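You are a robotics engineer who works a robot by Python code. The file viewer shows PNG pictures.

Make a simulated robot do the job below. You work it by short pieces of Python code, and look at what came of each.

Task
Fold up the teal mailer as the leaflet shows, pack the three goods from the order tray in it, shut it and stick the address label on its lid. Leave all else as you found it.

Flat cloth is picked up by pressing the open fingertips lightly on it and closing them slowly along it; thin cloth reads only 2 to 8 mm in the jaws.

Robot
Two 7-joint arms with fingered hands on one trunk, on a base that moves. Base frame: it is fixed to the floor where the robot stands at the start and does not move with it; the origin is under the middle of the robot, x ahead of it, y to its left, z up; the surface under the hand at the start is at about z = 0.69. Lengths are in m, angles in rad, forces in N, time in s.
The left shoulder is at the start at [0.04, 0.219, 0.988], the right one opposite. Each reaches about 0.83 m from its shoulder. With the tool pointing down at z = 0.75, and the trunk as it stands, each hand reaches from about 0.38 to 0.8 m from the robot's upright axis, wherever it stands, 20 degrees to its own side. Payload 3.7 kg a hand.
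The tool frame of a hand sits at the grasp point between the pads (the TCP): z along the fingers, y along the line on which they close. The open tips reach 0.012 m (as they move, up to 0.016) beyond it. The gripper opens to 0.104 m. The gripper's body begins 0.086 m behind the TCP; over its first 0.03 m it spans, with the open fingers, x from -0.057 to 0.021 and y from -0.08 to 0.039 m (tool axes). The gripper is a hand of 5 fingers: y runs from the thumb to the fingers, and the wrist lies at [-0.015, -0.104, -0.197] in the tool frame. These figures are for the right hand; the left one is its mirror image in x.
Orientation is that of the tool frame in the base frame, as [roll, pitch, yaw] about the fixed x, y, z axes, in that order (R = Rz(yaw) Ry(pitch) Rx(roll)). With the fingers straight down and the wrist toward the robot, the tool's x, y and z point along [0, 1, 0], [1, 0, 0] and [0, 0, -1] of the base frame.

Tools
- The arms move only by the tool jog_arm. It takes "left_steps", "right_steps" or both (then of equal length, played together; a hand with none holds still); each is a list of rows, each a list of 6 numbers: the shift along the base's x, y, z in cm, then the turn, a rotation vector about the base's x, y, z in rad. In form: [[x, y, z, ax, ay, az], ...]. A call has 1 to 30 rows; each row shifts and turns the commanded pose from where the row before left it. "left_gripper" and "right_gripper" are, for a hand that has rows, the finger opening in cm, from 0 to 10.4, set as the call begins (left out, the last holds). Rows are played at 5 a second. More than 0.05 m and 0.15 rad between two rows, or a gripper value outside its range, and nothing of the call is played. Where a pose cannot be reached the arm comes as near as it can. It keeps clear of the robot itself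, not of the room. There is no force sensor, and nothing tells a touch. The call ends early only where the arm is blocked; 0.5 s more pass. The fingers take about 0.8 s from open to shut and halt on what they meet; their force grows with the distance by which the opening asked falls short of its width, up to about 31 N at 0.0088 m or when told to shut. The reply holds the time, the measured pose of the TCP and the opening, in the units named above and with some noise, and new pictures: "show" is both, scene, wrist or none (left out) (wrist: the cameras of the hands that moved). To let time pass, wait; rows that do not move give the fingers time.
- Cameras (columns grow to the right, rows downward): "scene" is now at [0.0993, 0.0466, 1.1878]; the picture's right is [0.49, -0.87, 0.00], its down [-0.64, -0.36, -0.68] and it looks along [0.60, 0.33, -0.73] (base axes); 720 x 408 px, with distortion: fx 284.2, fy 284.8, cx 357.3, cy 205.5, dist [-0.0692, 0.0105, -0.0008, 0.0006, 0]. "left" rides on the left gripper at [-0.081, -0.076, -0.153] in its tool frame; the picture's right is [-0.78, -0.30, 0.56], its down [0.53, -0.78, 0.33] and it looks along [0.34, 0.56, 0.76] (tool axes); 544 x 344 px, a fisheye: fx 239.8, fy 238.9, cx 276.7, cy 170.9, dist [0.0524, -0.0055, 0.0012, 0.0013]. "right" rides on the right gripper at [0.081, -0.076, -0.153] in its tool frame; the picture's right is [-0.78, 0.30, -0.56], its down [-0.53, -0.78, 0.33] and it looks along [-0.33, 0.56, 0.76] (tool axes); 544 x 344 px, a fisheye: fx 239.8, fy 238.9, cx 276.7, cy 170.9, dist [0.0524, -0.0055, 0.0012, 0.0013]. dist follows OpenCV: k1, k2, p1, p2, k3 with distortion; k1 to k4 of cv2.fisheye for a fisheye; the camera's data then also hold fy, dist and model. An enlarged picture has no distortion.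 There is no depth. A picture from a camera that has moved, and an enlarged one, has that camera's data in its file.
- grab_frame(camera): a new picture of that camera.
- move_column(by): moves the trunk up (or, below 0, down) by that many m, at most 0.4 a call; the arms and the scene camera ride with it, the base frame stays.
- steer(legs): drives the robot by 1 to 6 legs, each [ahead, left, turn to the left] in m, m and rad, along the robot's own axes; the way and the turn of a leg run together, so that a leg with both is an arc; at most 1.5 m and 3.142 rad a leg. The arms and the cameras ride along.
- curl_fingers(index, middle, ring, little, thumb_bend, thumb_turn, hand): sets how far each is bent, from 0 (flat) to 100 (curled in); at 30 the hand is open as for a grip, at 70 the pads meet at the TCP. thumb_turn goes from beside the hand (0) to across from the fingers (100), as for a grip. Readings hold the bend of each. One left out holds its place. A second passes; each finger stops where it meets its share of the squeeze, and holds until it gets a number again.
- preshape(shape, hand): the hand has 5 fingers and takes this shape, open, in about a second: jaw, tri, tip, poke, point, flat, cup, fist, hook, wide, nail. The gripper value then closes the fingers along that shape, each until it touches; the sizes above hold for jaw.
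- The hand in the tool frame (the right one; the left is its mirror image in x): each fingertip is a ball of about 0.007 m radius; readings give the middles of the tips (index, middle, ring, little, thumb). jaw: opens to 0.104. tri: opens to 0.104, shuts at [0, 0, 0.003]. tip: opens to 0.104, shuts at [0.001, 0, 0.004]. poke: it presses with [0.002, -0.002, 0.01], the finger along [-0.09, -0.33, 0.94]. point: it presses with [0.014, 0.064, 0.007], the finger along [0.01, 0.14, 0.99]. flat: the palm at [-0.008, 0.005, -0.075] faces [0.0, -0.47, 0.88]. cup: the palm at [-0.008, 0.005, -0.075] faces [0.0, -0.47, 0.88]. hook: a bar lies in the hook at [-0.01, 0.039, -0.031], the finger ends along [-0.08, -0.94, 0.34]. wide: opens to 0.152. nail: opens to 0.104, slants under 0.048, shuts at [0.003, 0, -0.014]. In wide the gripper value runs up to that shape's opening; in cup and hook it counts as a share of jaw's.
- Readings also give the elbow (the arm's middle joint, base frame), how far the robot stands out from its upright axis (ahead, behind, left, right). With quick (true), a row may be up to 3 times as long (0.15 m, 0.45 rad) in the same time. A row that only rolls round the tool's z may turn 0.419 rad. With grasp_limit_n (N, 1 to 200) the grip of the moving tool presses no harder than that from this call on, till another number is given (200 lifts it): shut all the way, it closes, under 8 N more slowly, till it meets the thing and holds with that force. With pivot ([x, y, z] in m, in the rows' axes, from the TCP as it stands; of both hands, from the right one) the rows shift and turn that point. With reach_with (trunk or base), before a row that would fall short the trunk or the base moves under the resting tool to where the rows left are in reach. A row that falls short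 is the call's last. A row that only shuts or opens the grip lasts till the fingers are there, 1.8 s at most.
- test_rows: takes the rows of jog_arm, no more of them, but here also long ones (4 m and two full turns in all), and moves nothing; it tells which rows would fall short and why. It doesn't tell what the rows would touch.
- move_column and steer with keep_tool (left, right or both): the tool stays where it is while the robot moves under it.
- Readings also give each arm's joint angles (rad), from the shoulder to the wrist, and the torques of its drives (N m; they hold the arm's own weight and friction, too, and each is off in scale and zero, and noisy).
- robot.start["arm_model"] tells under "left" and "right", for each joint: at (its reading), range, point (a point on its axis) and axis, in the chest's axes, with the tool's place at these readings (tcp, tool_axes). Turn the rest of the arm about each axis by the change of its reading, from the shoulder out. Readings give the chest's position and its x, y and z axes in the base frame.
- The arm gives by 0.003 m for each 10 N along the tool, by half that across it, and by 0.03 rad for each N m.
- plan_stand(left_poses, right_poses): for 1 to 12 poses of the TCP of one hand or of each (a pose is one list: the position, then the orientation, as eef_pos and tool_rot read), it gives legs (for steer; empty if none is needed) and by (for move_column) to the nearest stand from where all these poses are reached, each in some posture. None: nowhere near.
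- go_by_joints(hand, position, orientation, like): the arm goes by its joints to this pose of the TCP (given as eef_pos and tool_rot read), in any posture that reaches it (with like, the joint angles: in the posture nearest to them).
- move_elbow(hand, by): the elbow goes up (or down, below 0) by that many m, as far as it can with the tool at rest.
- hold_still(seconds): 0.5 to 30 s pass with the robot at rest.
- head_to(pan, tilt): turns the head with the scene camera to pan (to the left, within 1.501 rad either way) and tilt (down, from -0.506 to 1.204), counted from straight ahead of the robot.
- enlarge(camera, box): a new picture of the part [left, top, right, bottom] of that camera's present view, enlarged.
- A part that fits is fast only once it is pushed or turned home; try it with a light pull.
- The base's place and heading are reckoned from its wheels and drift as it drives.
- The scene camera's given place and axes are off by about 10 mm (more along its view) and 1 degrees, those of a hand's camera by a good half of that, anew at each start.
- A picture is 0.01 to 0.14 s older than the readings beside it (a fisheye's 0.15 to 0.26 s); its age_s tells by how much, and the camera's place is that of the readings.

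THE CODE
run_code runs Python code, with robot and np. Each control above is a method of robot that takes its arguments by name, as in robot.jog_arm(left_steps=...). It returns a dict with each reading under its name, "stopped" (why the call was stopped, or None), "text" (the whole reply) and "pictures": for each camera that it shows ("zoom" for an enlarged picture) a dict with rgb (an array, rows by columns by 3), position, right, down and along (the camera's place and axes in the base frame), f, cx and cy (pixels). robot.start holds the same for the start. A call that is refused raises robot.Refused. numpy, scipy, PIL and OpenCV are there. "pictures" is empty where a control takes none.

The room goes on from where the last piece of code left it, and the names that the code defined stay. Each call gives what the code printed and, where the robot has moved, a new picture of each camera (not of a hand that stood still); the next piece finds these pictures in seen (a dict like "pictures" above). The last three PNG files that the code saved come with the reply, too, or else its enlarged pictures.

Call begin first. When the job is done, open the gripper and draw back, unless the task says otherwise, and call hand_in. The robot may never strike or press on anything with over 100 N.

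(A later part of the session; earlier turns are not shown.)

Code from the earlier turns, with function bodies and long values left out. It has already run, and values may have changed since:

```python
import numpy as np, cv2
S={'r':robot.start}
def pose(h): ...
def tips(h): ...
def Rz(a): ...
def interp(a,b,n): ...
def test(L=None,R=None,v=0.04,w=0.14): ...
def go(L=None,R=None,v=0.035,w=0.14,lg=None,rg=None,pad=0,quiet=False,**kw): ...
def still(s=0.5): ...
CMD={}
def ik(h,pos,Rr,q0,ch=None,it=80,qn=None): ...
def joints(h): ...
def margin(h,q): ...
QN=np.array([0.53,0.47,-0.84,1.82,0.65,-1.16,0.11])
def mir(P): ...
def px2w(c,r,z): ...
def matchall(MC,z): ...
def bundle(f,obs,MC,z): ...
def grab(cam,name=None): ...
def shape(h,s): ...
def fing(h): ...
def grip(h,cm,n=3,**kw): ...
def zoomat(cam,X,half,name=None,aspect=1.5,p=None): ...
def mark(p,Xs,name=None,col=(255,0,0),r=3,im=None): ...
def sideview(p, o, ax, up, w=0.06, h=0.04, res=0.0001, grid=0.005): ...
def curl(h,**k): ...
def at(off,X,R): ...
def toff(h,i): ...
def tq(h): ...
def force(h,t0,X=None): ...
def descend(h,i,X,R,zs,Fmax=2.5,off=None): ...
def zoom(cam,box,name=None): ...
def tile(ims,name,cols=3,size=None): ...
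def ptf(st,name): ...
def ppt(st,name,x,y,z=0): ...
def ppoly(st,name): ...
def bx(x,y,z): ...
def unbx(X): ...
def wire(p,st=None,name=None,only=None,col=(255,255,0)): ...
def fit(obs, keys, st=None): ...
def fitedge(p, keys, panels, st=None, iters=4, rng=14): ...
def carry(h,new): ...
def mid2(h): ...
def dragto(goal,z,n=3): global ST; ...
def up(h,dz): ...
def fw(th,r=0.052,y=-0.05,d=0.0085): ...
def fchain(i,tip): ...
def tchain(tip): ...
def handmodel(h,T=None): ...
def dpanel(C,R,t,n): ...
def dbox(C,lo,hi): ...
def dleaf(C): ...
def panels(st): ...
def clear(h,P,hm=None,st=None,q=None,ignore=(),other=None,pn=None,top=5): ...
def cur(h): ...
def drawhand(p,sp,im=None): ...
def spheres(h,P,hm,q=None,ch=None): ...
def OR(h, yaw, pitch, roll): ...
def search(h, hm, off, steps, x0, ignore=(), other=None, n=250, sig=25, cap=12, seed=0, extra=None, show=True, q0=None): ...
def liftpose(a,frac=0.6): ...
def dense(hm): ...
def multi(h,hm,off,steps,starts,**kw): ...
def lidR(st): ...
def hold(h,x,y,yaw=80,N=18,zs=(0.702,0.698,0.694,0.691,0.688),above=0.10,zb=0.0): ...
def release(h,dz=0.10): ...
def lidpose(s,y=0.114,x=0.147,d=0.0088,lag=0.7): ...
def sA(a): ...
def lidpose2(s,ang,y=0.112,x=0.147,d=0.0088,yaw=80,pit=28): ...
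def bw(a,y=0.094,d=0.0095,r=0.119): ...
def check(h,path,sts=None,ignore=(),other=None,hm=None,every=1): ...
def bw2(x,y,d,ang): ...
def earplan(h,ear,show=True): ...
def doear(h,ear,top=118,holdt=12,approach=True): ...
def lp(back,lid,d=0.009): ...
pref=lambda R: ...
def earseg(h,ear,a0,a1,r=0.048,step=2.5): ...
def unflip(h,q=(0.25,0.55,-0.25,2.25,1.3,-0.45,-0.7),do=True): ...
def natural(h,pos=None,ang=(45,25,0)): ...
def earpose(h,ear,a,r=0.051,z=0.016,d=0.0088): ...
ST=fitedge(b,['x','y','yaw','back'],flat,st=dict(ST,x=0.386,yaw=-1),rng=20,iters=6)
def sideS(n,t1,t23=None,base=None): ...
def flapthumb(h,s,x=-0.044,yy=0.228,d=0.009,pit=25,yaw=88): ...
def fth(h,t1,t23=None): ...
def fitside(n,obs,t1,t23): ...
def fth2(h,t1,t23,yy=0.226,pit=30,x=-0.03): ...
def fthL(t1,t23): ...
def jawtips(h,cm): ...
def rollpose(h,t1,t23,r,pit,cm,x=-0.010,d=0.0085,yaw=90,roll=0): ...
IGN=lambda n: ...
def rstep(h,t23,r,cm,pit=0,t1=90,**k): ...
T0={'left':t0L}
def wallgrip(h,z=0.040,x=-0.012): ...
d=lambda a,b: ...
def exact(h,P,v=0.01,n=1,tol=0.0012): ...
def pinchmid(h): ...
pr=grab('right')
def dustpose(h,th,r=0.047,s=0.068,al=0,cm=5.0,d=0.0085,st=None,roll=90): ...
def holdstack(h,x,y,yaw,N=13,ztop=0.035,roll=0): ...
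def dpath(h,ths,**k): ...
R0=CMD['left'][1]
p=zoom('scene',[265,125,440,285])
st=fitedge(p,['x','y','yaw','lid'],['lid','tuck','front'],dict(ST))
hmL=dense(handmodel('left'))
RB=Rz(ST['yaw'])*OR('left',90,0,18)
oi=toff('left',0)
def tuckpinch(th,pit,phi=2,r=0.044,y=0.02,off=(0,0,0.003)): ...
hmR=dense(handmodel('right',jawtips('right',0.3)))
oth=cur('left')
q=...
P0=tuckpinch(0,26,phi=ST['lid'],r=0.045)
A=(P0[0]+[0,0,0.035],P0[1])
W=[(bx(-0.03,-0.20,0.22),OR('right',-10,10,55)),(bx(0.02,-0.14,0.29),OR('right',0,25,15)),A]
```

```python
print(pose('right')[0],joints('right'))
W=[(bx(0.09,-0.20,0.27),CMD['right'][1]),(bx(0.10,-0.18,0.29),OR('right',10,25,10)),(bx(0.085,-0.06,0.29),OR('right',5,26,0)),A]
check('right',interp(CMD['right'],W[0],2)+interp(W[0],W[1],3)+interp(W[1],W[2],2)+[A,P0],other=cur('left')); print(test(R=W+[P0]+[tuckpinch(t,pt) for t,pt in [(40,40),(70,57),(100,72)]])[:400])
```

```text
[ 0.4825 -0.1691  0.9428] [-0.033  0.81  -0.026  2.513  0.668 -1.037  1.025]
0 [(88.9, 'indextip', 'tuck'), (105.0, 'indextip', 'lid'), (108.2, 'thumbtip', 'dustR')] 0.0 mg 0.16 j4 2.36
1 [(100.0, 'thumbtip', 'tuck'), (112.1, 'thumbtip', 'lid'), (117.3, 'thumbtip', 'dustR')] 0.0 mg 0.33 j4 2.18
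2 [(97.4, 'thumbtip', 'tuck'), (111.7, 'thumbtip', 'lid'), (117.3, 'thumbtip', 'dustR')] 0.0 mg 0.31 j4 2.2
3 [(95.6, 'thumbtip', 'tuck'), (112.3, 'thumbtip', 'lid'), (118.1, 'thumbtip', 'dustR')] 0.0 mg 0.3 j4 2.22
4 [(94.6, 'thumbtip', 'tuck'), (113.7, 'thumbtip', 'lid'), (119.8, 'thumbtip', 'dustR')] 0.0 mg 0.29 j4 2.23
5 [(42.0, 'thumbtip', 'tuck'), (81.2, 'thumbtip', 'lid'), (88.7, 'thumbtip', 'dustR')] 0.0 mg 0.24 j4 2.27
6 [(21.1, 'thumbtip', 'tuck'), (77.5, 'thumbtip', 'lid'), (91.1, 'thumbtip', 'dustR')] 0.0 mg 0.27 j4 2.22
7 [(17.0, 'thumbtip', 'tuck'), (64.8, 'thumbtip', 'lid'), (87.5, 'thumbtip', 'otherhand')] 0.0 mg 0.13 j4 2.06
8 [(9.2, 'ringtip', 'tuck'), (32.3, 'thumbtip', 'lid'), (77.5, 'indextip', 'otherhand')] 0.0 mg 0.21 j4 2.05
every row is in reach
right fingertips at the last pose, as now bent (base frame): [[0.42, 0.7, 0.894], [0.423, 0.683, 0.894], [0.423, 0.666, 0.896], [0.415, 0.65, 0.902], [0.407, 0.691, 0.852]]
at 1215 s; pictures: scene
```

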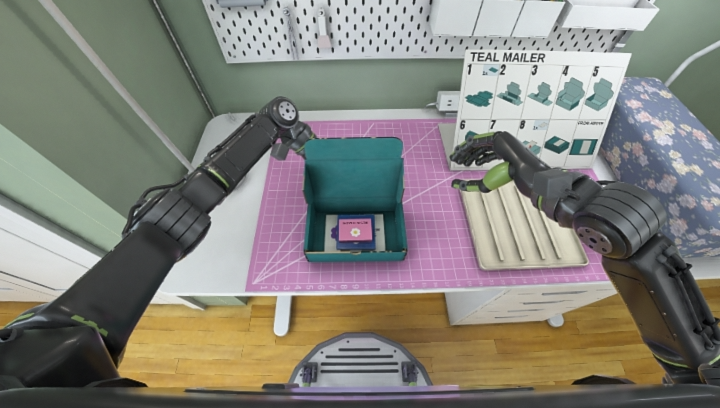

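```python
go(R=W,quiet=True); exact('right',P0,v=0.01); print(unbx(tips('right')),joints('right'))
pl=grab('left'); pr=grab('right'); zr=zoomat('right',P0[0],70,'a.png',p=pr)
p=zoom('scene',[265,100,440,285],'b.png')
```

```text
right at [0.5574 0.0237 0.9336] err [-0.2 -0.5  1.3]
[[ 0.0908  0.0253  0.2468]
 [ 0.0903  0.009   0.2461]
 [ 0.0892 -0.0076  0.2499]
 [ 0.0864 -0.0231  0.2625]
 [ 0.0497  0.019   0.2288]] [ 0.819  0.127 -1.087  2.059 -0.192 -1.808  1.035]
at 1221 s; pictures: scene, right, a.png, b.png
```

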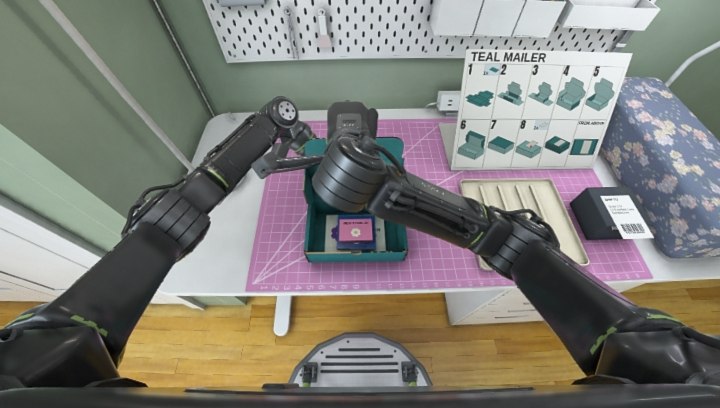

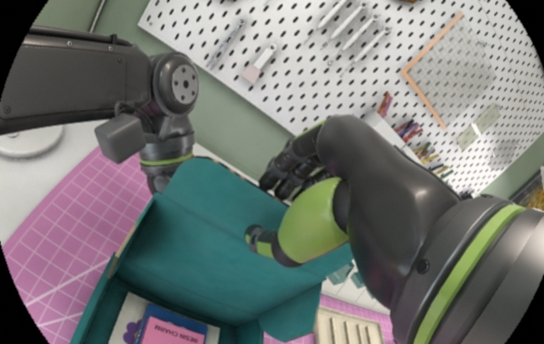

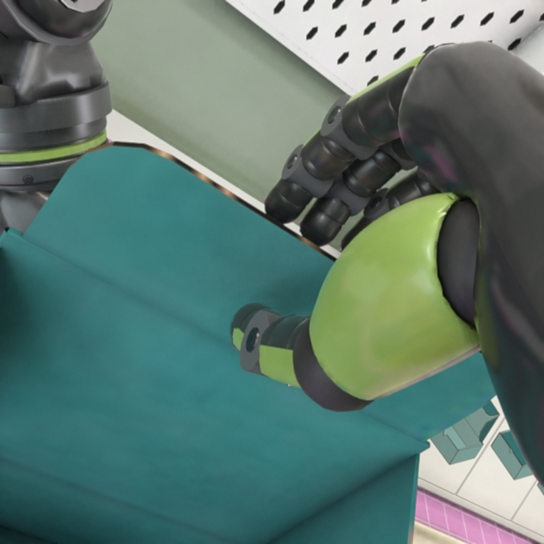

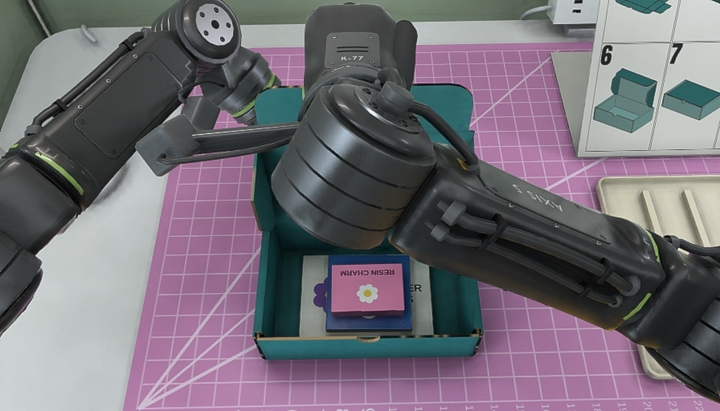

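```python
go(R=up('right',-0.003),v=0.003,quiet=True)
grip('right',0.0,n=4,grasp_limit_n=22); print(unbx(tips('right'))[[0,1,2,4]])
still(); T0['right']=tq('right'); rp=0.0425
pit=lambda t:np.interp(t,[0,40,70,100],[26,40,57,72])
tp=[tuckpinch(t,pit(t),phi=np.interp(t,[0,15],[0.5,2]),r=rp) for t in (0,10,20,28,36,45)]
go(R=tp,v=0.005,w=0.05); print(force('right',T0['right']),unbx(tips('right'))[[0,1,2,4]]); fing('right')
pl=grab('left','a.png'); pr=grab('right'); zr=zoomat('right',bx(0.04,0.04,0.17),110,'b.png',p=pr)
```

```text
right jaw open 0.0001 bend [71.0, 71.0, 71.0, 71.0, 68.0, 100.0] tips [[0.0078, 0.0042, 0.0023], [-0.0109, 0.0031, 0.0038], [-0.0284, 0.0031, 0.0005], [-0.0419, 0.0081, -0.0119], [0.0008, -0.0089, 0.0025]]
[[ 0.075   0.0265  0.236 ]
 [ 0.0747  0.0078  0.2342]
 [ 0.0734 -0.0097  0.2372]
 [ 0.0633  0.0195  0.2302]]
right pos [0.5152 0.0279 0.9226] err mm [-1.3  3.7  6.8] rot err [ 0.003 -0.004  0.005] open 0.0006
[ 1.0967  5.8134 14.9662] [[ 0.0341  0.0292  0.2322]
 [ 0.0332  0.0147  0.2293]
 [ 0.031  -0.0037  0.2327]
 [ 0.0244  0.0248  0.2244]]
right jaw open 0.0006 bend [71.0, 71.0, 71.0, 71.0, 68.0, 100.0] tips [[0.0054, 0.0064, 0.0029], [-0.0091, 0.0038, 0.0043], [-0.0274, 0.0044, 0.0002], [-0.0416, 0.0081, -0.0127], [0.0011, -0.006, 0.0019]]
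at 1227 s; pictures: scene, right, a.png, b.png
```

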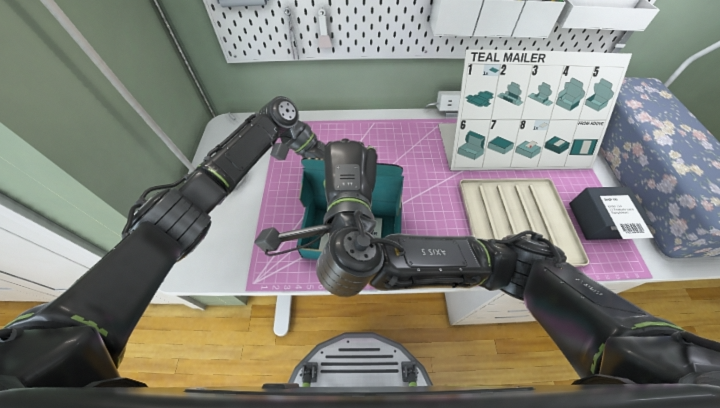

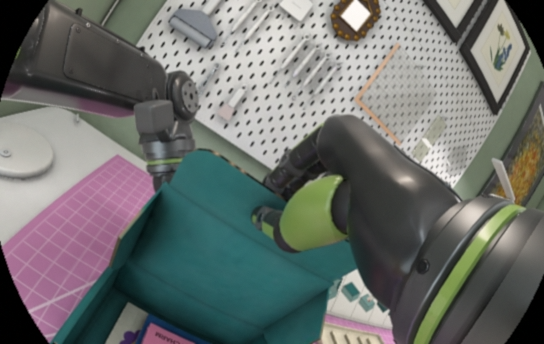

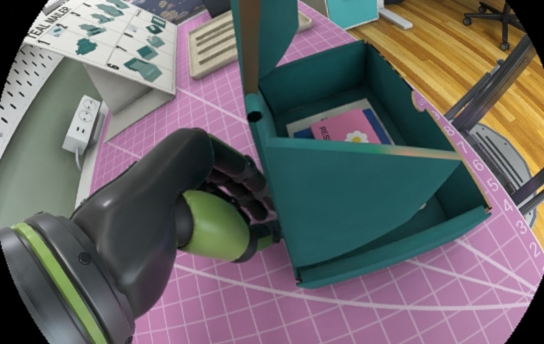

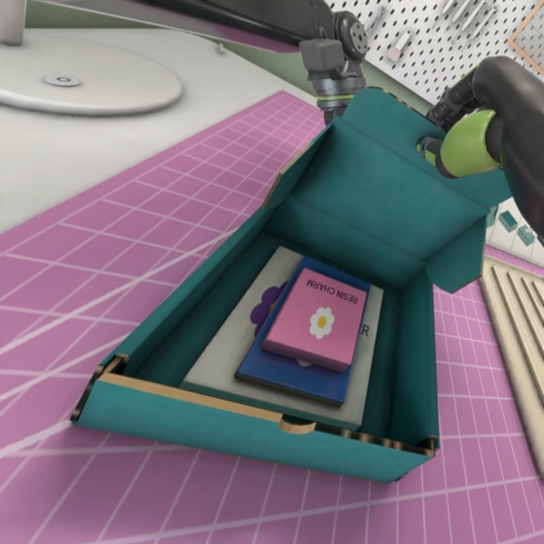

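```python
p=zoom('scene',[265,120,440,285])
st=fitedge(p,['x','y','yaw'],['front','sideL','sideR'],dict(ST,y=ST['y']+0.005),rng=20)
st=fitedge(p,['lid','tuck'],['lid','tuck','dustL','dustR'],dict(st,lid=8,tuck=20),rng=20)
only=['lid','tuck','front','dustL','dustR','sideL','sideR']
wire(p,st,'a.png',only=only); wire(zr,st,'b.png',only=only); wire(grab('left'),st,'c.png',only=only)
```

```text
{'x': 0.4783, 'y': 0.014, 'yaw': -9.2} n 54 med px 0.91
{'lid': 11.1, 'tuck': 2.0} n 67 med px 1.54
at 1227 s; pictures: a.png, b.png, c.png
```

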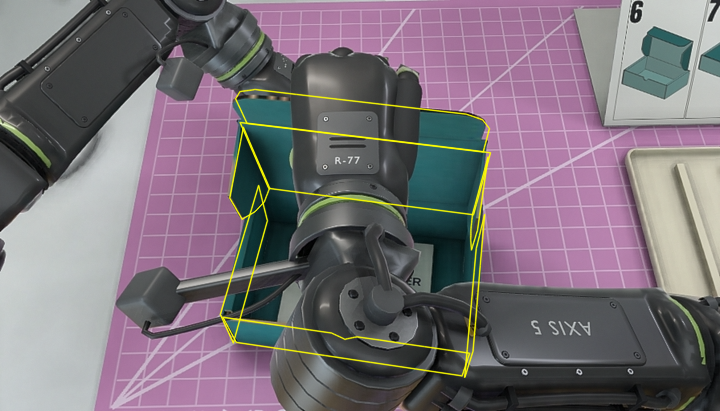

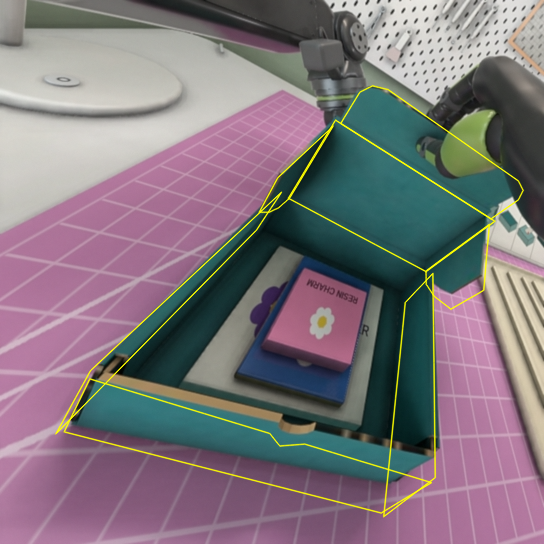

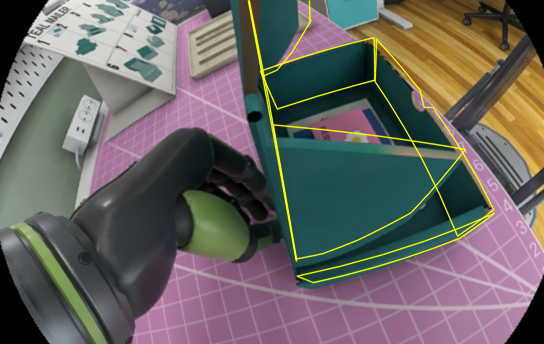

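```python
pl=grab('left')
obs=[(zr,(74,424),'base',-0.0675,0.1085),(zr,(393,481),'base',-0.0675,-0.106),(zr,(103,378),'front',-0.1295,0.105),(zr,(434,447),'front',-0.1295,-0.105),(zr,(336,120),'lid',0.2585,0.0975),
(pl,(256,112),'lid',0.2585,0.095),(pl,(459,155),'dustL',0.233,0.1505),(pl,(364,42),'front',-0.1295,-0.105),(pl,(298,285),'sideL',0.0675,0.1715),(p,(222,316),'front',-0.1295,0.105),(p,(234,342),'base',-0.0675,0.1075),(zr,(372,87),'tuck',0.3155,0.074),(zr,(497,230),'lid',0.2585,-0.0975)]
st=fit(obs,['x','y','yaw','lid','tuck'],dict(ST,lid=10,tuck=10))
wire(p,st,'a.png',only=only); wire(zr,st,'b.png',only=only); wire(pl,st,'c.png',only=only)
```

```text
{'x': 0.4851, 'y': 0.0132, 'yaw': -7.0, 'lid': 14.3, 'tuck': 6.8} res mm [ 2.5  4.8  2.7  2.2  4.4  6.7  1.9  3.7  4.   3.8  2.7  9.1 11.7]
at 1227 s; pictures: a.png, b.png, c.png
```

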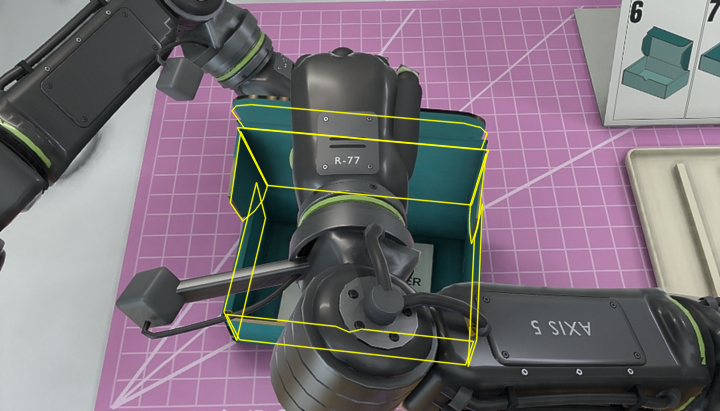

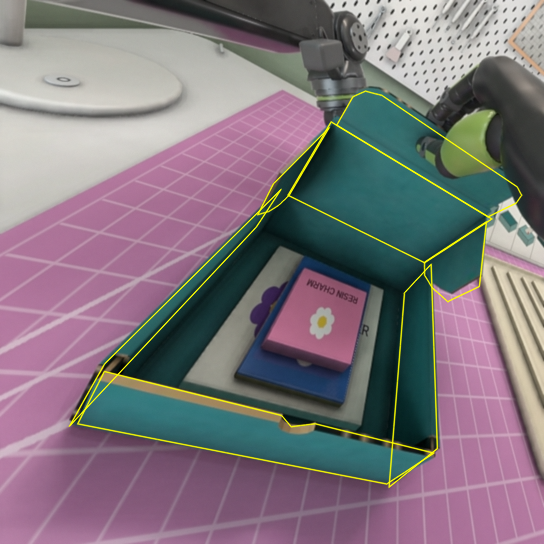

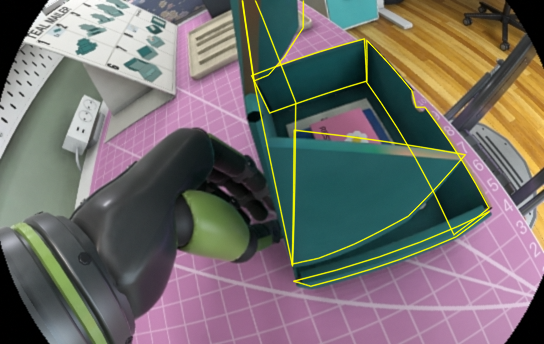

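```python
go(R=[tuckpinch(t,pit(t),phi=2,r=rp) for t in (36,28,20,10)],v=0.006,w=0.06,quiet=True)
grip('right',3.5,n=3,grasp_limit_n=200)
go(R=[(CMD['right'][0]+[0.003,0,0.045],CMD['right'][1]),(bx(0.085,-0.08,0.295),OR('right',5,28,0)),(bx(0.10,-0.19,0.29),OR('right',10,28,0))],v=0.025,quiet=True)
p=zoom('scene',[265,120,440,285])
st=fitedge(p,['x','y','yaw','lid','tuck'],['front','lid','tuck','dustL','dustR'],dict(st,lid=1,tuck=0),rng=16)
wire(p,st,'a.png',only=only); wire(grab('left'),st,'c.png',only=only)
```

```text
right jaw open 0.0359 bend [57.0, 57.0, 57.0, 57.0, 56.0, 100.0] tips [[0.0058, 0.024, 0.0042], [-0.0112, 0.0244, 0.0039], [-0.0272, 0.0259, 0.0001], [-0.044, 0.0265, -0.0121], [0.0002, -0.0262, 0.0026]]
{'x': 0.4817, 'y': 0.0129, 'yaw': -6.5, 'lid': 1.9, 'tuck': -1.3} n 149 med px 0.99
at 1234 s; pictures: scene, right, a.png, c.png
```

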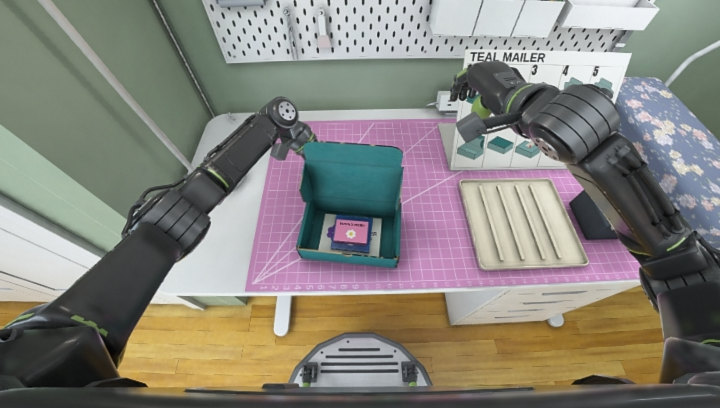

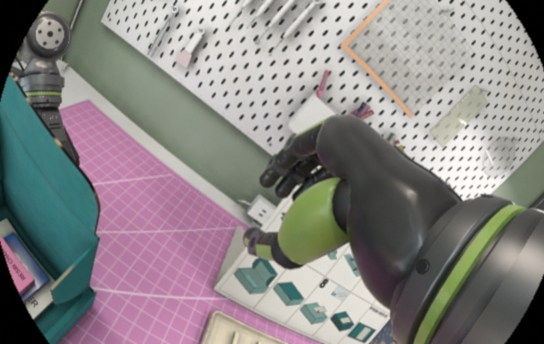

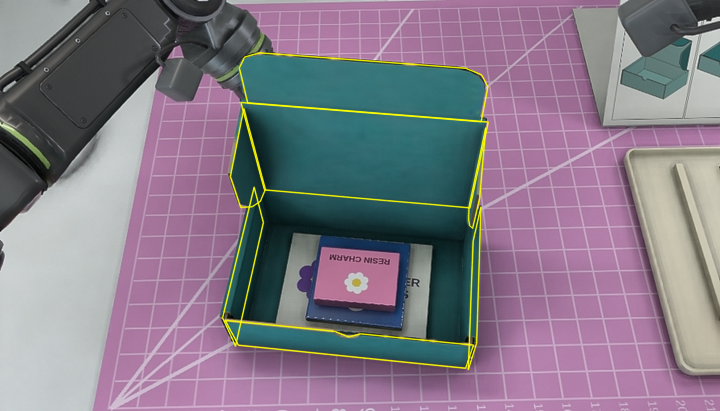

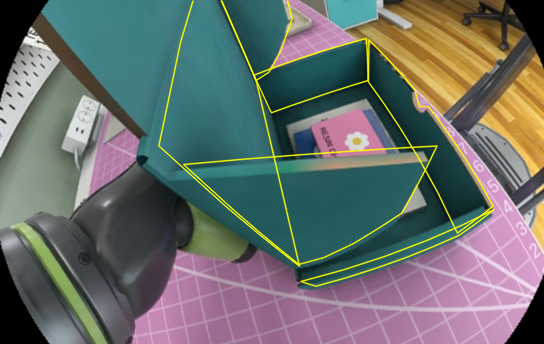

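```python
ST.update(st,lid=0.5,tuck=0)
RB=Rz(ST['yaw'])*OR('left',90,0,20); oi=toff('left',0)
go(L=[(CMD['left'][0]+[0.012,0,0],CMD['left'][1]),at(oi,bx(0.0665+0.02,0.045,0.045),RB)],v=0.01,quiet=True); exact('left',at(oi,bx(0.0665+0.0105,0.045,0.045),RB),v=0.005); print(unbx(tips('left'))[0])
def fulc(pit,cm,r=-0.004,d=0.0085,y=0.03,phi=None):
    return at(jawtips('right',cm)[4],ppt(dict(ST,lid=ST['lid'] if phi is None else phi),'lid',0.2585+r,y,d),Rz(ST['yaw']+2)*OR('right',0,pit,0))
W=[(bx(0.085,-0.08,0.295),OR('right',0,45,0)),fulc(58,3.5,r=0.07,d=0.011),fulc(58,3.5,r=0.035,d=0.011),fulc(58,3.5,r=0.012,d=0.0105)]
hmR=dense(handmodel('right'))
check('right',W+[fulc(60,3.5),fulc(75,3.5),fulc(88,3.5)],other=cur('left')); print(test(R=W+[fulc(60,3.5),fulc(75,3.5),fulc(88,3.5)])[:300])
```

```text
left at [0.5714 0.0582 0.7367] err [ 0.1  0.8 -2.3]
[0.077  0.0458 0.0428]
0 [(18.1, 'thumbtip', 'tuck'), (73.7, 'thumbtip', 'lid'), (82.3, 'thumbtip', 'dustR')] 0.0 mg 0.15 j4 2.36
1 [(8.4, 'thumbtip', 'tuck'), (43.3, 'cam', 'otherhand'), (61.4, 'thumbtip', 'lid')] 0.0 mg 0.41 j4 2.02
2 [(2.9, 'thumbtip', 'tuck'), (27.8, 'thumbtip', 'lid'), (40.8, 'cam', 'otherhand')] 0.0 mg 0.45 j4 1.96
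3 [(0.9, 'littletip', 'tuck'), (7.3, 'thumbtip', 'lid'), (44.9, 'cam', 'otherhand')] 0.0 mg 0.47 j4 1.92
4 [(-6.2, 'littletip', 'tuck'), (0.4, 'thumbtip', 'lid'), (52.6, 'cam', 'otherhand')] 0.0 mg 0.49 j4 1.86
5 [(-7.9, 'ringtip', 'tuck'), (0.3, 'thumbtip', 'lid'), (54.8, 'thumb', 'dustL')] 0.0 mg 0.46 j4 1.72
6 [(-3.8, 'middletip', 'tuck'), (0.1, 'thumbtip', 'lid'), (44.4, 'wrist', 'front')] 0.0 mg 0.38 j4 1.55
every row is in reach
right fingertips at the last pose, as now bent (base frame): [[0.449, 0.717, 0.928], [0.451, 0.7, 0.928], [0.448, 0.684, 0.929], [0.438, 0.667, 0.932], [0.447, 0.711, 0.878]]
at 1236 s; pictures: scene, left
```

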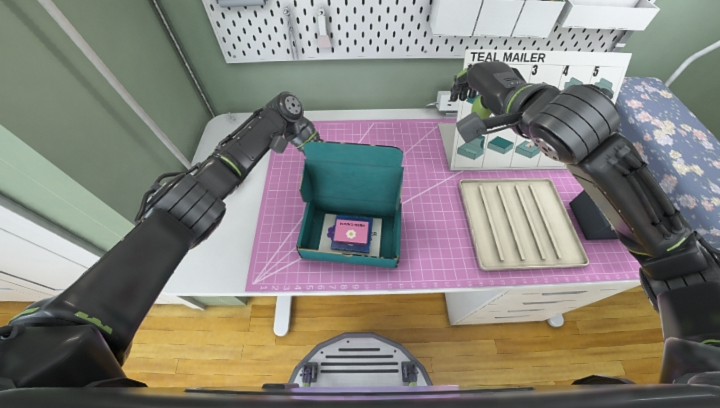

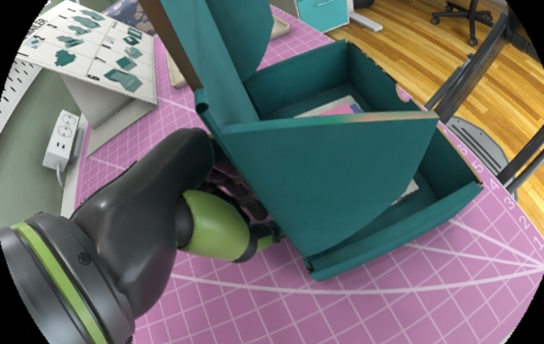

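```python
curl('right',index=56,middle=56,ring=25,little=15,thumb_bend=56,thumb_turn=100); still(); fing('right'); hmR=dense(handmodel('right')); oT=toff('right',4)
def fulc(pit,r=-0.004,d=0.0085,y=0.03,phi=None):
    return at(oT,ppt(dict(ST,lid=ST['lid'] if phi is None else phi),'lid',0.2585+r,y,d),Rz(ST['yaw']+2)*OR('right',0,pit,0))
W=[(bx(0.085,-0.08,0.30),OR('right',0,45,0)),fulc(56,r=0.072,d=0.011),fulc(56,r=0.035,d=0.011),fulc(56,r=0.008,d=0.0105)]
check('right',W+[fulc(58)],other=cur('left'))
go(R=W[:2],quiet=True); go(R=W[2],v=0.012,quiet=True); exact('right',W[3],v=0.006); print(unbx(tips('right')))
pr=grab('right'); zr=zoomat('right',bx(0.066,0.03,0.22),80,'a.png',p=pr)
```

```text
right fingers open 0.0374 bend [56.0, 56.0, 25.0, 15.0, 51.0, 100.0] tips [[0.0066, 0.025, 0.0037], [-0.0111, 0.0244, 0.0038], [-0.0282, 0.0669, -0.0015], [-0.0475, 0.0672, -0.0263], [-0.0002, -0.0272, 0.0029]]
right fingers open 0.0374 bend [56.0, 56.0, 25.0, 15.0, 51.0, 100.0] tips [[0.0066, 0.025, 0.0037], [-0.0111, 0.0244, 0.0038], [-0.0282, 0.0669, -0.0015], [-0.0475, 0.0672, -0.0263], [-0.0002, -0.0272, 0.0029]]
0 [(22.3, 'thumbtip', 'tuck'), (78.0, 'thumbtip', 'lid'), (86.6, 'thumbtip', 'dustR')] 0.0 mg 0.15 j4 2.37
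1 [(10.1, 'thumbtip', 'tuck'), (45.3, 'cam', 'otherhand'), (64.1, 'thumbtip', 'lid')] 0.0 mg 0.39 j4 2.03
2 [(2.5, 'thumbtip', 'tuck'), (28.2, 'thumbtip', 'lid'), (40.0, 'cam', 'otherhand')] 0.0 mg 0.43 j4 1.97
3 [(2.0, 'thumbtip', 'tuck'), (4.7, 'thumbtip', 'lid'), (43.6, 'cam', 'otherhand')] 0.0 mg 0.46 j4 1.92
4 [(-0.0, 'thumbtip', 'lid'), (0.9, 'thumbtip', 'tuck'), (49.2, 'cam', 'otherhand')] 0.0 mg 0.47 j4 1.88
right at [0.5529 0.036  0.9181] err [0.7 0.2 1.3]
[[ 0.0851  0.038   0.2441]
 [ 0.0854  0.0203  0.2435]
 [ 0.1053  0.0038  0.2816]
 [ 0.0854 -0.0161  0.2953]
 [ 0.0554  0.0304  0.2012]]
at 1245 s; pictures: scene, right, a.png
```

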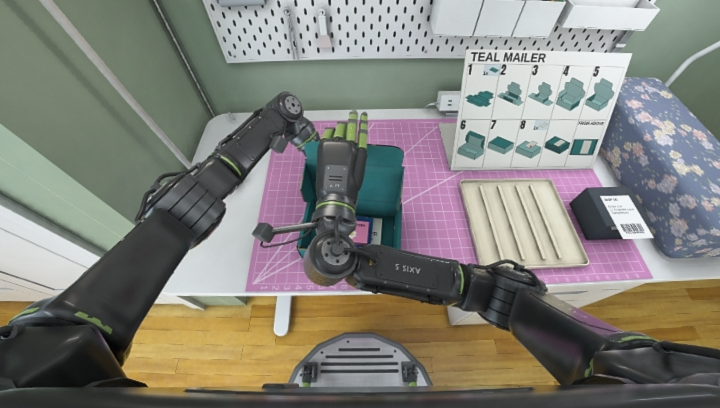

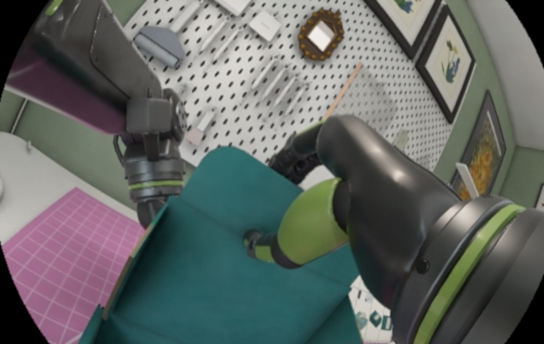

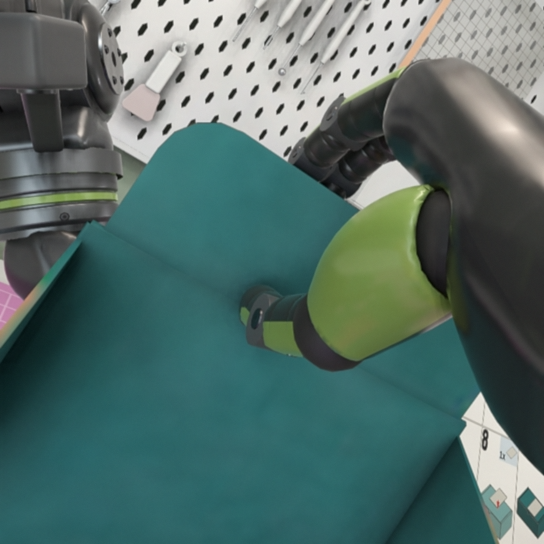

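```python
still(); T0['right']=tq('right')
go(R=[fulc(58,r=-0.002,d=0.008),fulc(66,r=-0.002,d=0.0075),fulc(74,r=-0.002,d=0.007)],v=0.005,w=0.05); print(force('right',T0['right']),unbx(tips('right'))[[0,1,4]])
pr=grab('right'); z1=zoomat('right',bx(0.05,0.04,0.20),90,None,p=pr); l1=grab('left')
go(R=[fulc(82,r=-0.002,d=0.007),fulc(90,r=-0.002,d=0.007)],v=0.005,w=0.05); print(force('right',T0['right']),unbx(tips('right'))[[0,1,4]])
pr=grab('right'); z2=zoomat('right',bx(0.05,0.04,0.20),90,None,p=pr); l2=grab('left'); tile([z1,z2,l1,l2],'a.png',2); fing('right')
```

```text
right pos [0.5499 0.037  0.9084] err mm [ 2.2  1.  -1.2] rot err [ 0.001  0.014 -0.006] open 0.0425
[0.2944 2.0057 0.1831] [[0.0784 0.0386 0.2419]
 [0.0761 0.0209 0.238 ]
 [0.0597 0.0304 0.1875]]
right pos [0.5412 0.0392 0.9078] err mm [ 1.   2.6 -2. ] rot err [0.004 0.013 0.004] open 0.0426
[-0.8393  4.063   0.5315] [[0.0609 0.0392 0.2428]
 [0.0608 0.0218 0.2394]
 [0.0589 0.0313 0.1862]]
right fingers open 0.0426 bend [53.0, 56.0, 25.0, 15.0, 49.0, 100.0] tips [[0.0063, 0.0277, 0.0046], [-0.0111, 0.0244, 0.0038], [-0.0282, 0.0669, -0.0015], [-0.0474, 0.0668, -0.0262], [-0.0017, -0.0289, 0.003]]
at 1249 s; pictures: scene, right, a.png
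```

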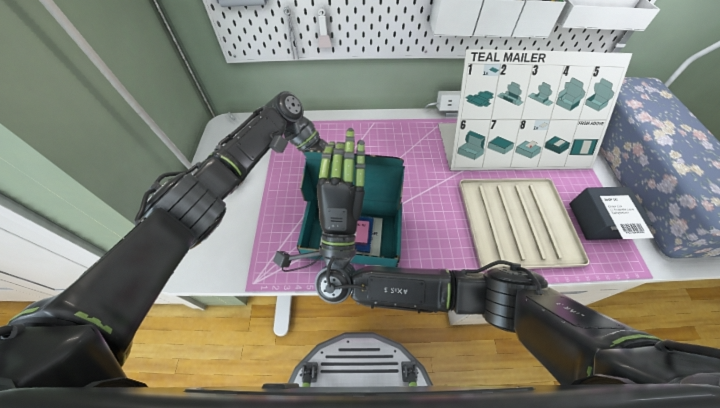

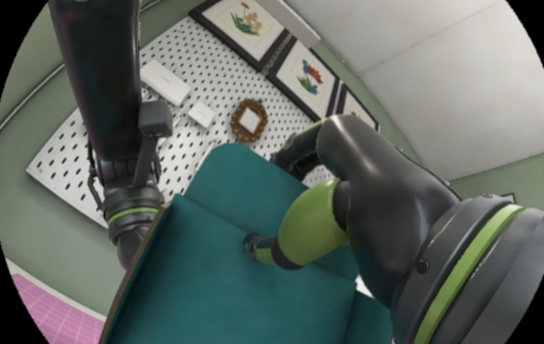

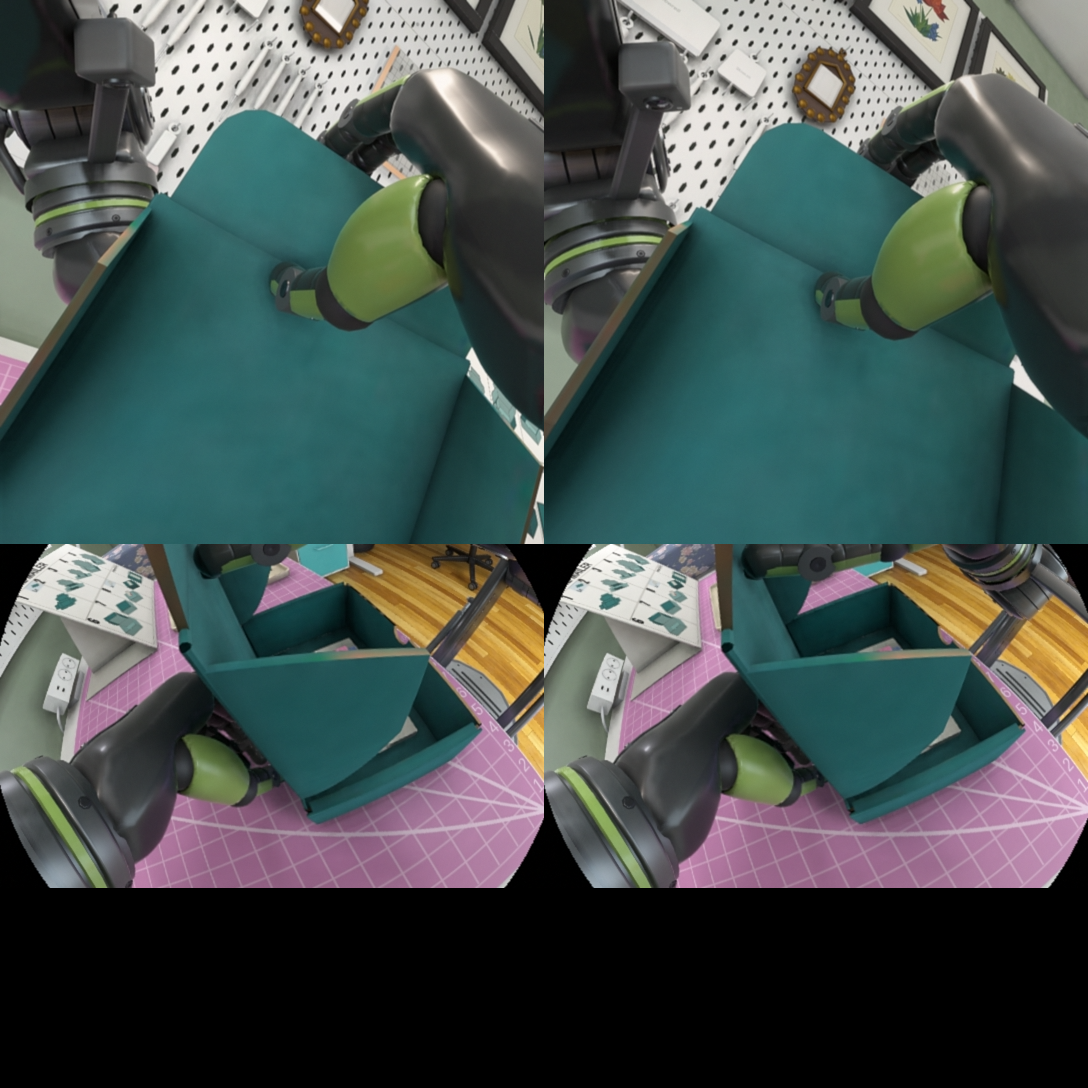

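```python
ims=[]
for b in (64,72,78):
    curl('right',index=b,middle=b); print(b,force('right',T0['right']),np.round(unbx(tips('right'))[[0,1,4]]*1000,1).tolist())
    pr=grab('right'); ims.append(zoomat('right',bx(0.05,0.04,0.20),80,None,p=pr))
ims.append(grab('left'))
tile(ims,'a.png',2)
```

```text
right fingers open 0.0367 bend [57.0, 66.0, 25.0, 15.0, 49.0, 100.0] tips [[0.0062, 0.0219, 0.0047], [-0.0104, 0.0138, 0.0029], [-0.0282, 0.0669, -0.0015], [-0.0474, 0.0668, -0.0262], [-0.001, -0.0282, 0.0033]]
64 [-0.7036  2.0821  8.9516] [[60.9, 38.4, 241.2], [59.8, 21.7, 233.1], [59.7, 31.3, 191.1]]
right fingers open 0.0319 bend [59.0, 71.0, 25.0, 15.0, 49.0, 100.0] tips [[0.0068, 0.0193, 0.0058], [-0.0106, 0.0074, 0.0023], [-0.0282, 0.0669, -0.0015], [-0.0474, 0.0668, -0.0262], [-0.0002, -0.0264, 0.0025]]
72 [-0.9242  2.6447 10.9769] [[61.6, 38.5, 239.9], [58.8, 21.1, 227.8], [58.7, 31.7, 194.1]]
right fingers open 0.0185 bend [71.0, 74.0, 25.0, 15.0, 52.0, 100.0] tips [[0.0059, 0.0036, 0.003], [-0.0102, -0.0006, -0.0027], [-0.0282, 0.0669, -0.0015], [-0.0474, 0.0668, -0.0262], [0.0002, -0.0285, 0.0033]]
78 [-1.1217  2.4855  9.1846] [[60.2, 39.0, 223.6], [55.1, 22.7, 219.3], [60.7, 33.5, 191.5]]
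at 1253 s; pictures: scene, right, a.png
```

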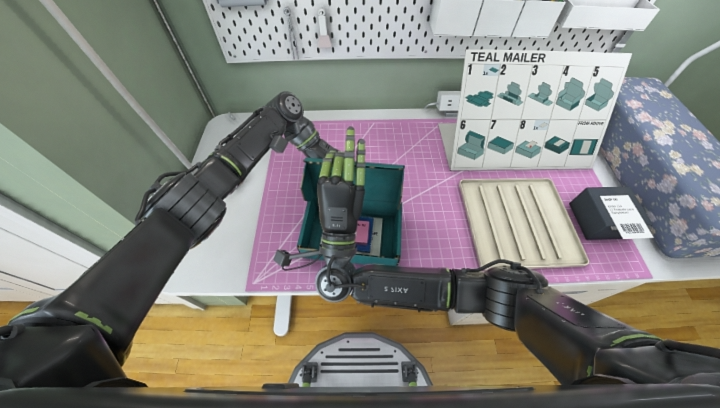

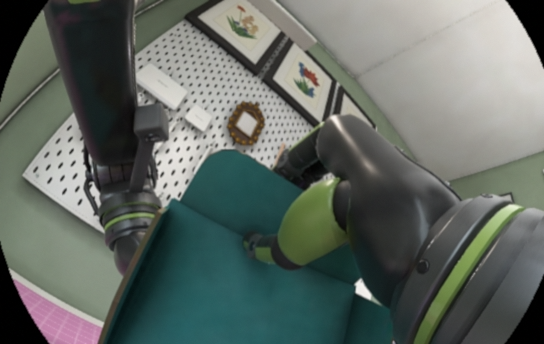

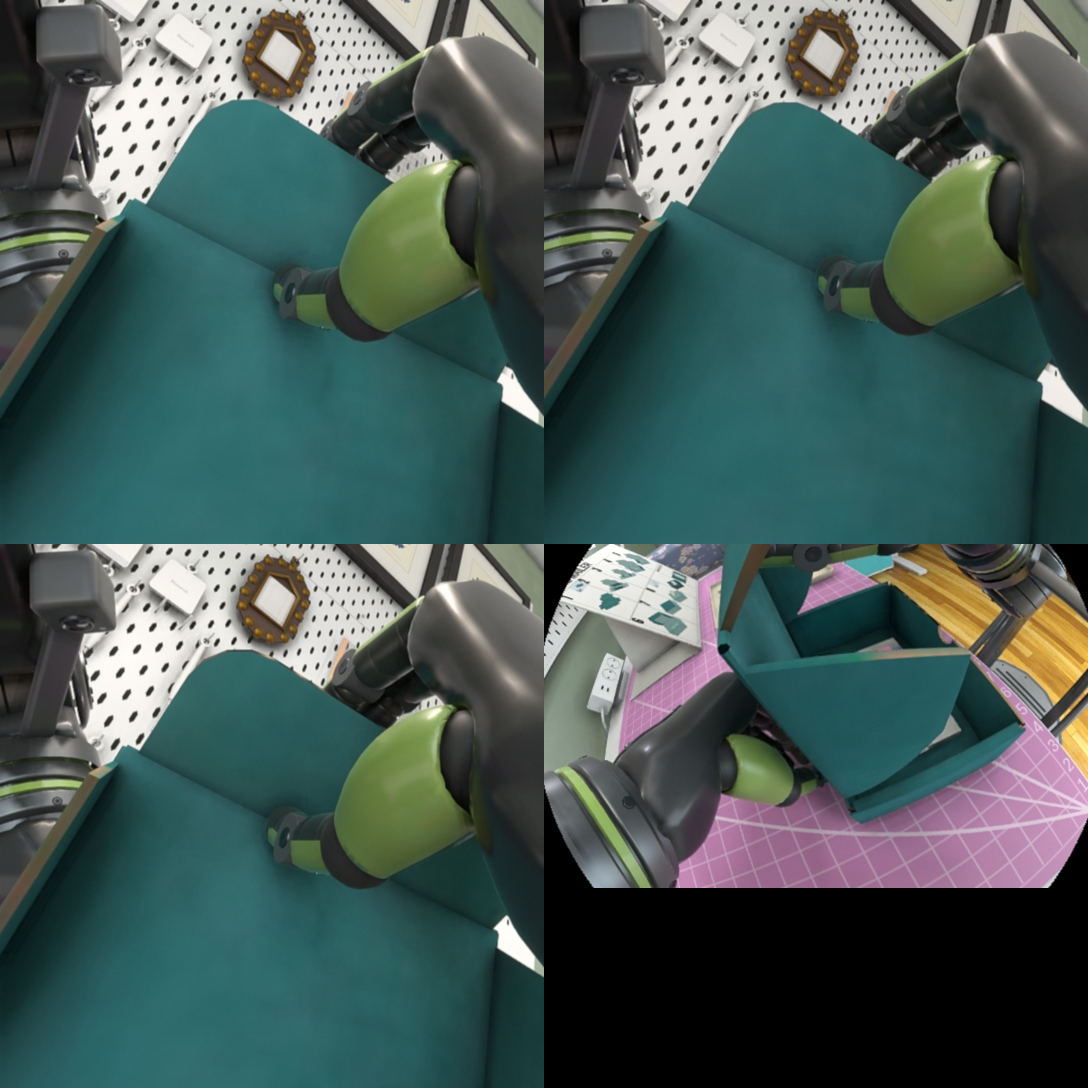

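```python
ims=[]
go(R=up('right',-0.009),v=0.003,quiet=True); print(force('right',T0['right']),np.round(unbx(tips('right'))[[0,1,4]]*1000,1).tolist())
for b in (82,86):
    curl('right',index=b,middle=b); print(b,force('right',T0['right']),np.round(unbx(tips('right'))[[0,1,4]]*1000,1).tolist())
    pr=grab('right'); ims.append(zoomat('right',bx(0.05,0.04,0.19),80,None,p=pr))
pl=grab('left'); ims.append(pl); ims.append(wire(pl,dict(ST,tuck=70),only=['tuck','lid']))
tile(ims,'a.png',2)
```

```text
[-0.0981  2.9737 10.8455] [[57.4, 39.0, 211.9], [53.0, 21.6, 211.1], [59.1, 31.7, 183.0]]
right fingers open 0.0176 bend [72.0, 74.0, 25.0, 15.0, 54.0, 100.0] tips [[0.0063, 0.0042, 0.0017], [-0.01, -0.001, -0.0042], [-0.0282, 0.0669, -0.0015], [-0.0474, 0.0668, -0.0262], [-0.0003, -0.0279, 0.0025]]
82 [-1.051   3.0492  8.2878] [[58.5, 37.8, 214.9], [53.2, 21.3, 209.6], [59.5, 31.4, 182.8]]
right fingers open 0.009 bend [76.0, 77.0, 25.0, 15.0, 54.0, 100.0] tips [[0.0053, -0.0061, -0.0058], [-0.0104, -0.0059, -0.0087], [-0.0282, 0.0669, -0.0015], [-0.0474, 0.0668, -0.0262], [-0.0003, -0.0279, 0.0025]]
86 [-0.7627  3.119   7.7736] [[51.0, 36.6, 204.1], [48.8, 20.8, 204.3], [59.4, 31.5, 182.3]]
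at 1256 s; pictures: scene, right, a.png
```

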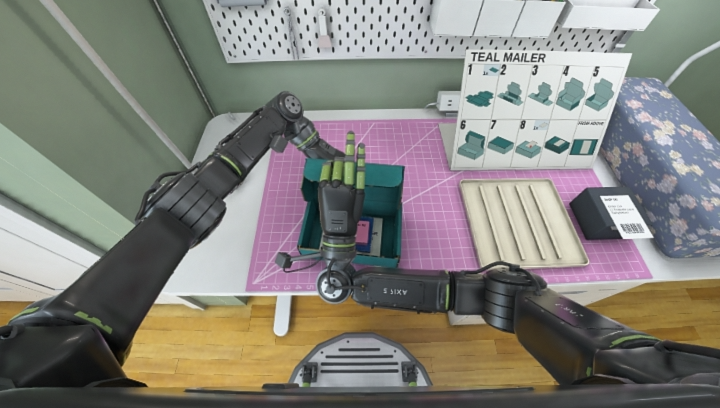

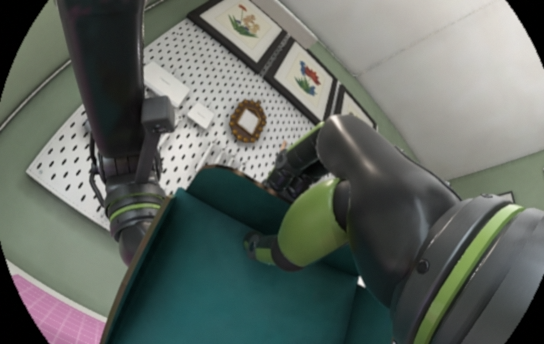

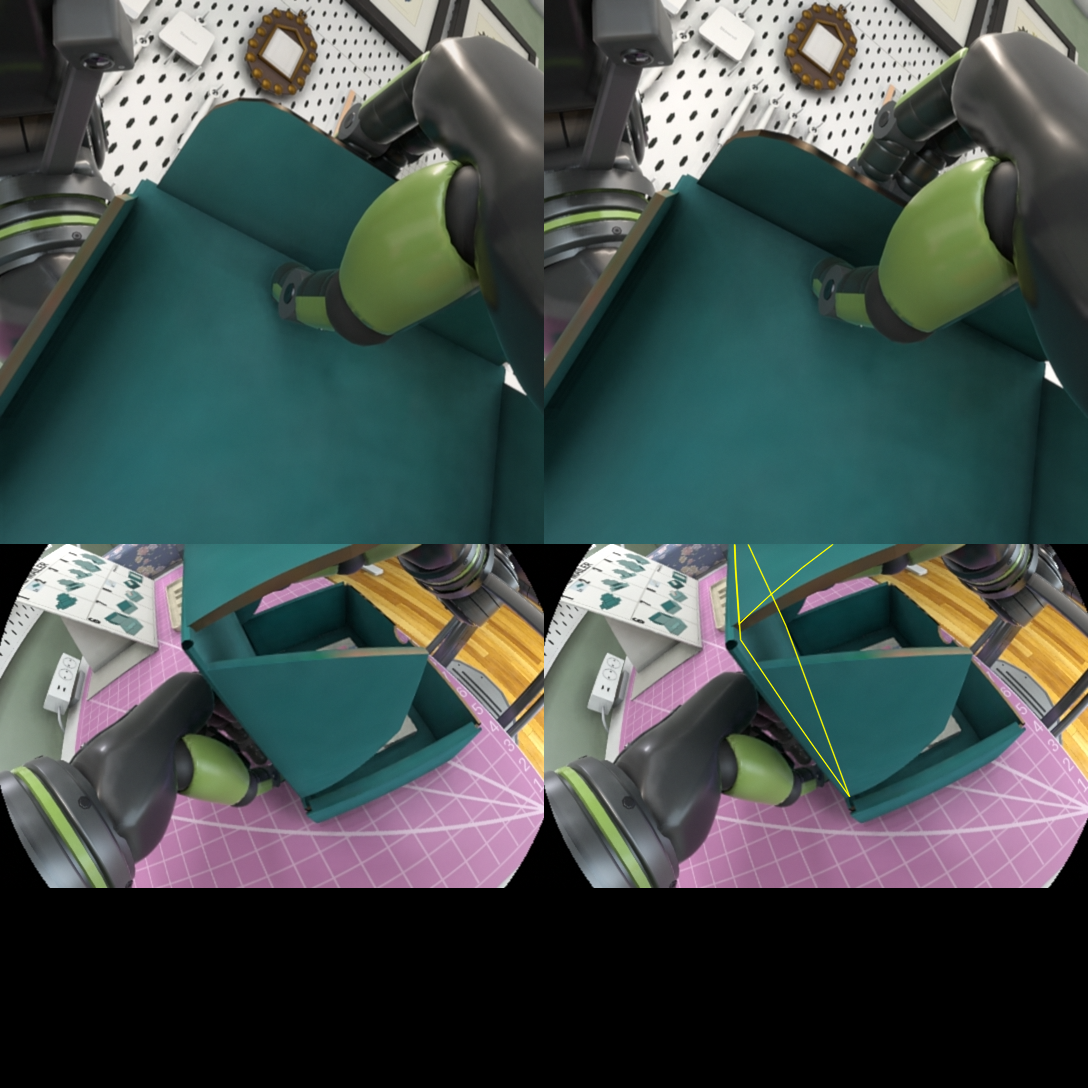

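```python
ims=[]
curl('right',index=90,middle=90); print(force('right',T0['right']),np.round(unbx(tips('right'))[[0,1,4]]*1000,1).tolist())
pr=grab('right'); ims.append(zoomat('right',bx(0.05,0.04,0.19),80,None,p=pr))
go(R=up('right',-0.007),v=0.003,quiet=True); fing('right'); print(force('right',T0['right']),np.round(unbx(tips('right'))[[0,1,4]]*1000,1).tolist())
pr=grab('right'); zr=zoomat('right',bx(0.05,0.04,0.19),80,None,p=pr); ims.append(wire(zr,dict(ST,tuck=98,lid=-0.5),only=['tuck','lid']))
pl=grab('left'); ims.append(pl); ims.append(wire(pl,dict(ST,tuck=98,lid=-0.5),only=['tuck','lid']))
tile(ims,'a.png',2)
```

```text
right fingers open 0.0089 bend [78.0, 78.0, 25.0, 15.0, 52.0, 100.0] tips [[0.0047, -0.0076, -0.0098], [-0.0099, -0.0084, -0.0104], [-0.0282, 0.0669, -0.0015], [-0.0474, 0.0668, -0.0262], [-0.0002, -0.0287, 0.0023]]
[-1.1879  3.1089  7.9762] [[46.9, 36.0, 202.9], [46.9, 21.4, 202.1], [59.2, 31.7, 181.8]]
right fingers open 0.0061 bend [78.0, 78.0, 25.0, 15.0, 53.0, 100.0] tips [[0.0045, -0.0092, -0.0099], [-0.0099, -0.0084, -0.0104], [-0.0282, 0.0669, -0.0015], [-0.0474, 0.0668, -0.0262], [-0.0004, -0.0262, 0.0027]]
[-0.5139  3.2027 12.4584] [[47.4, 36.0, 195.9], [47.4, 21.6, 196.6], [60.2, 31.6, 178.9]]
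at 1258 s; pictures: scene, right, a.png
```

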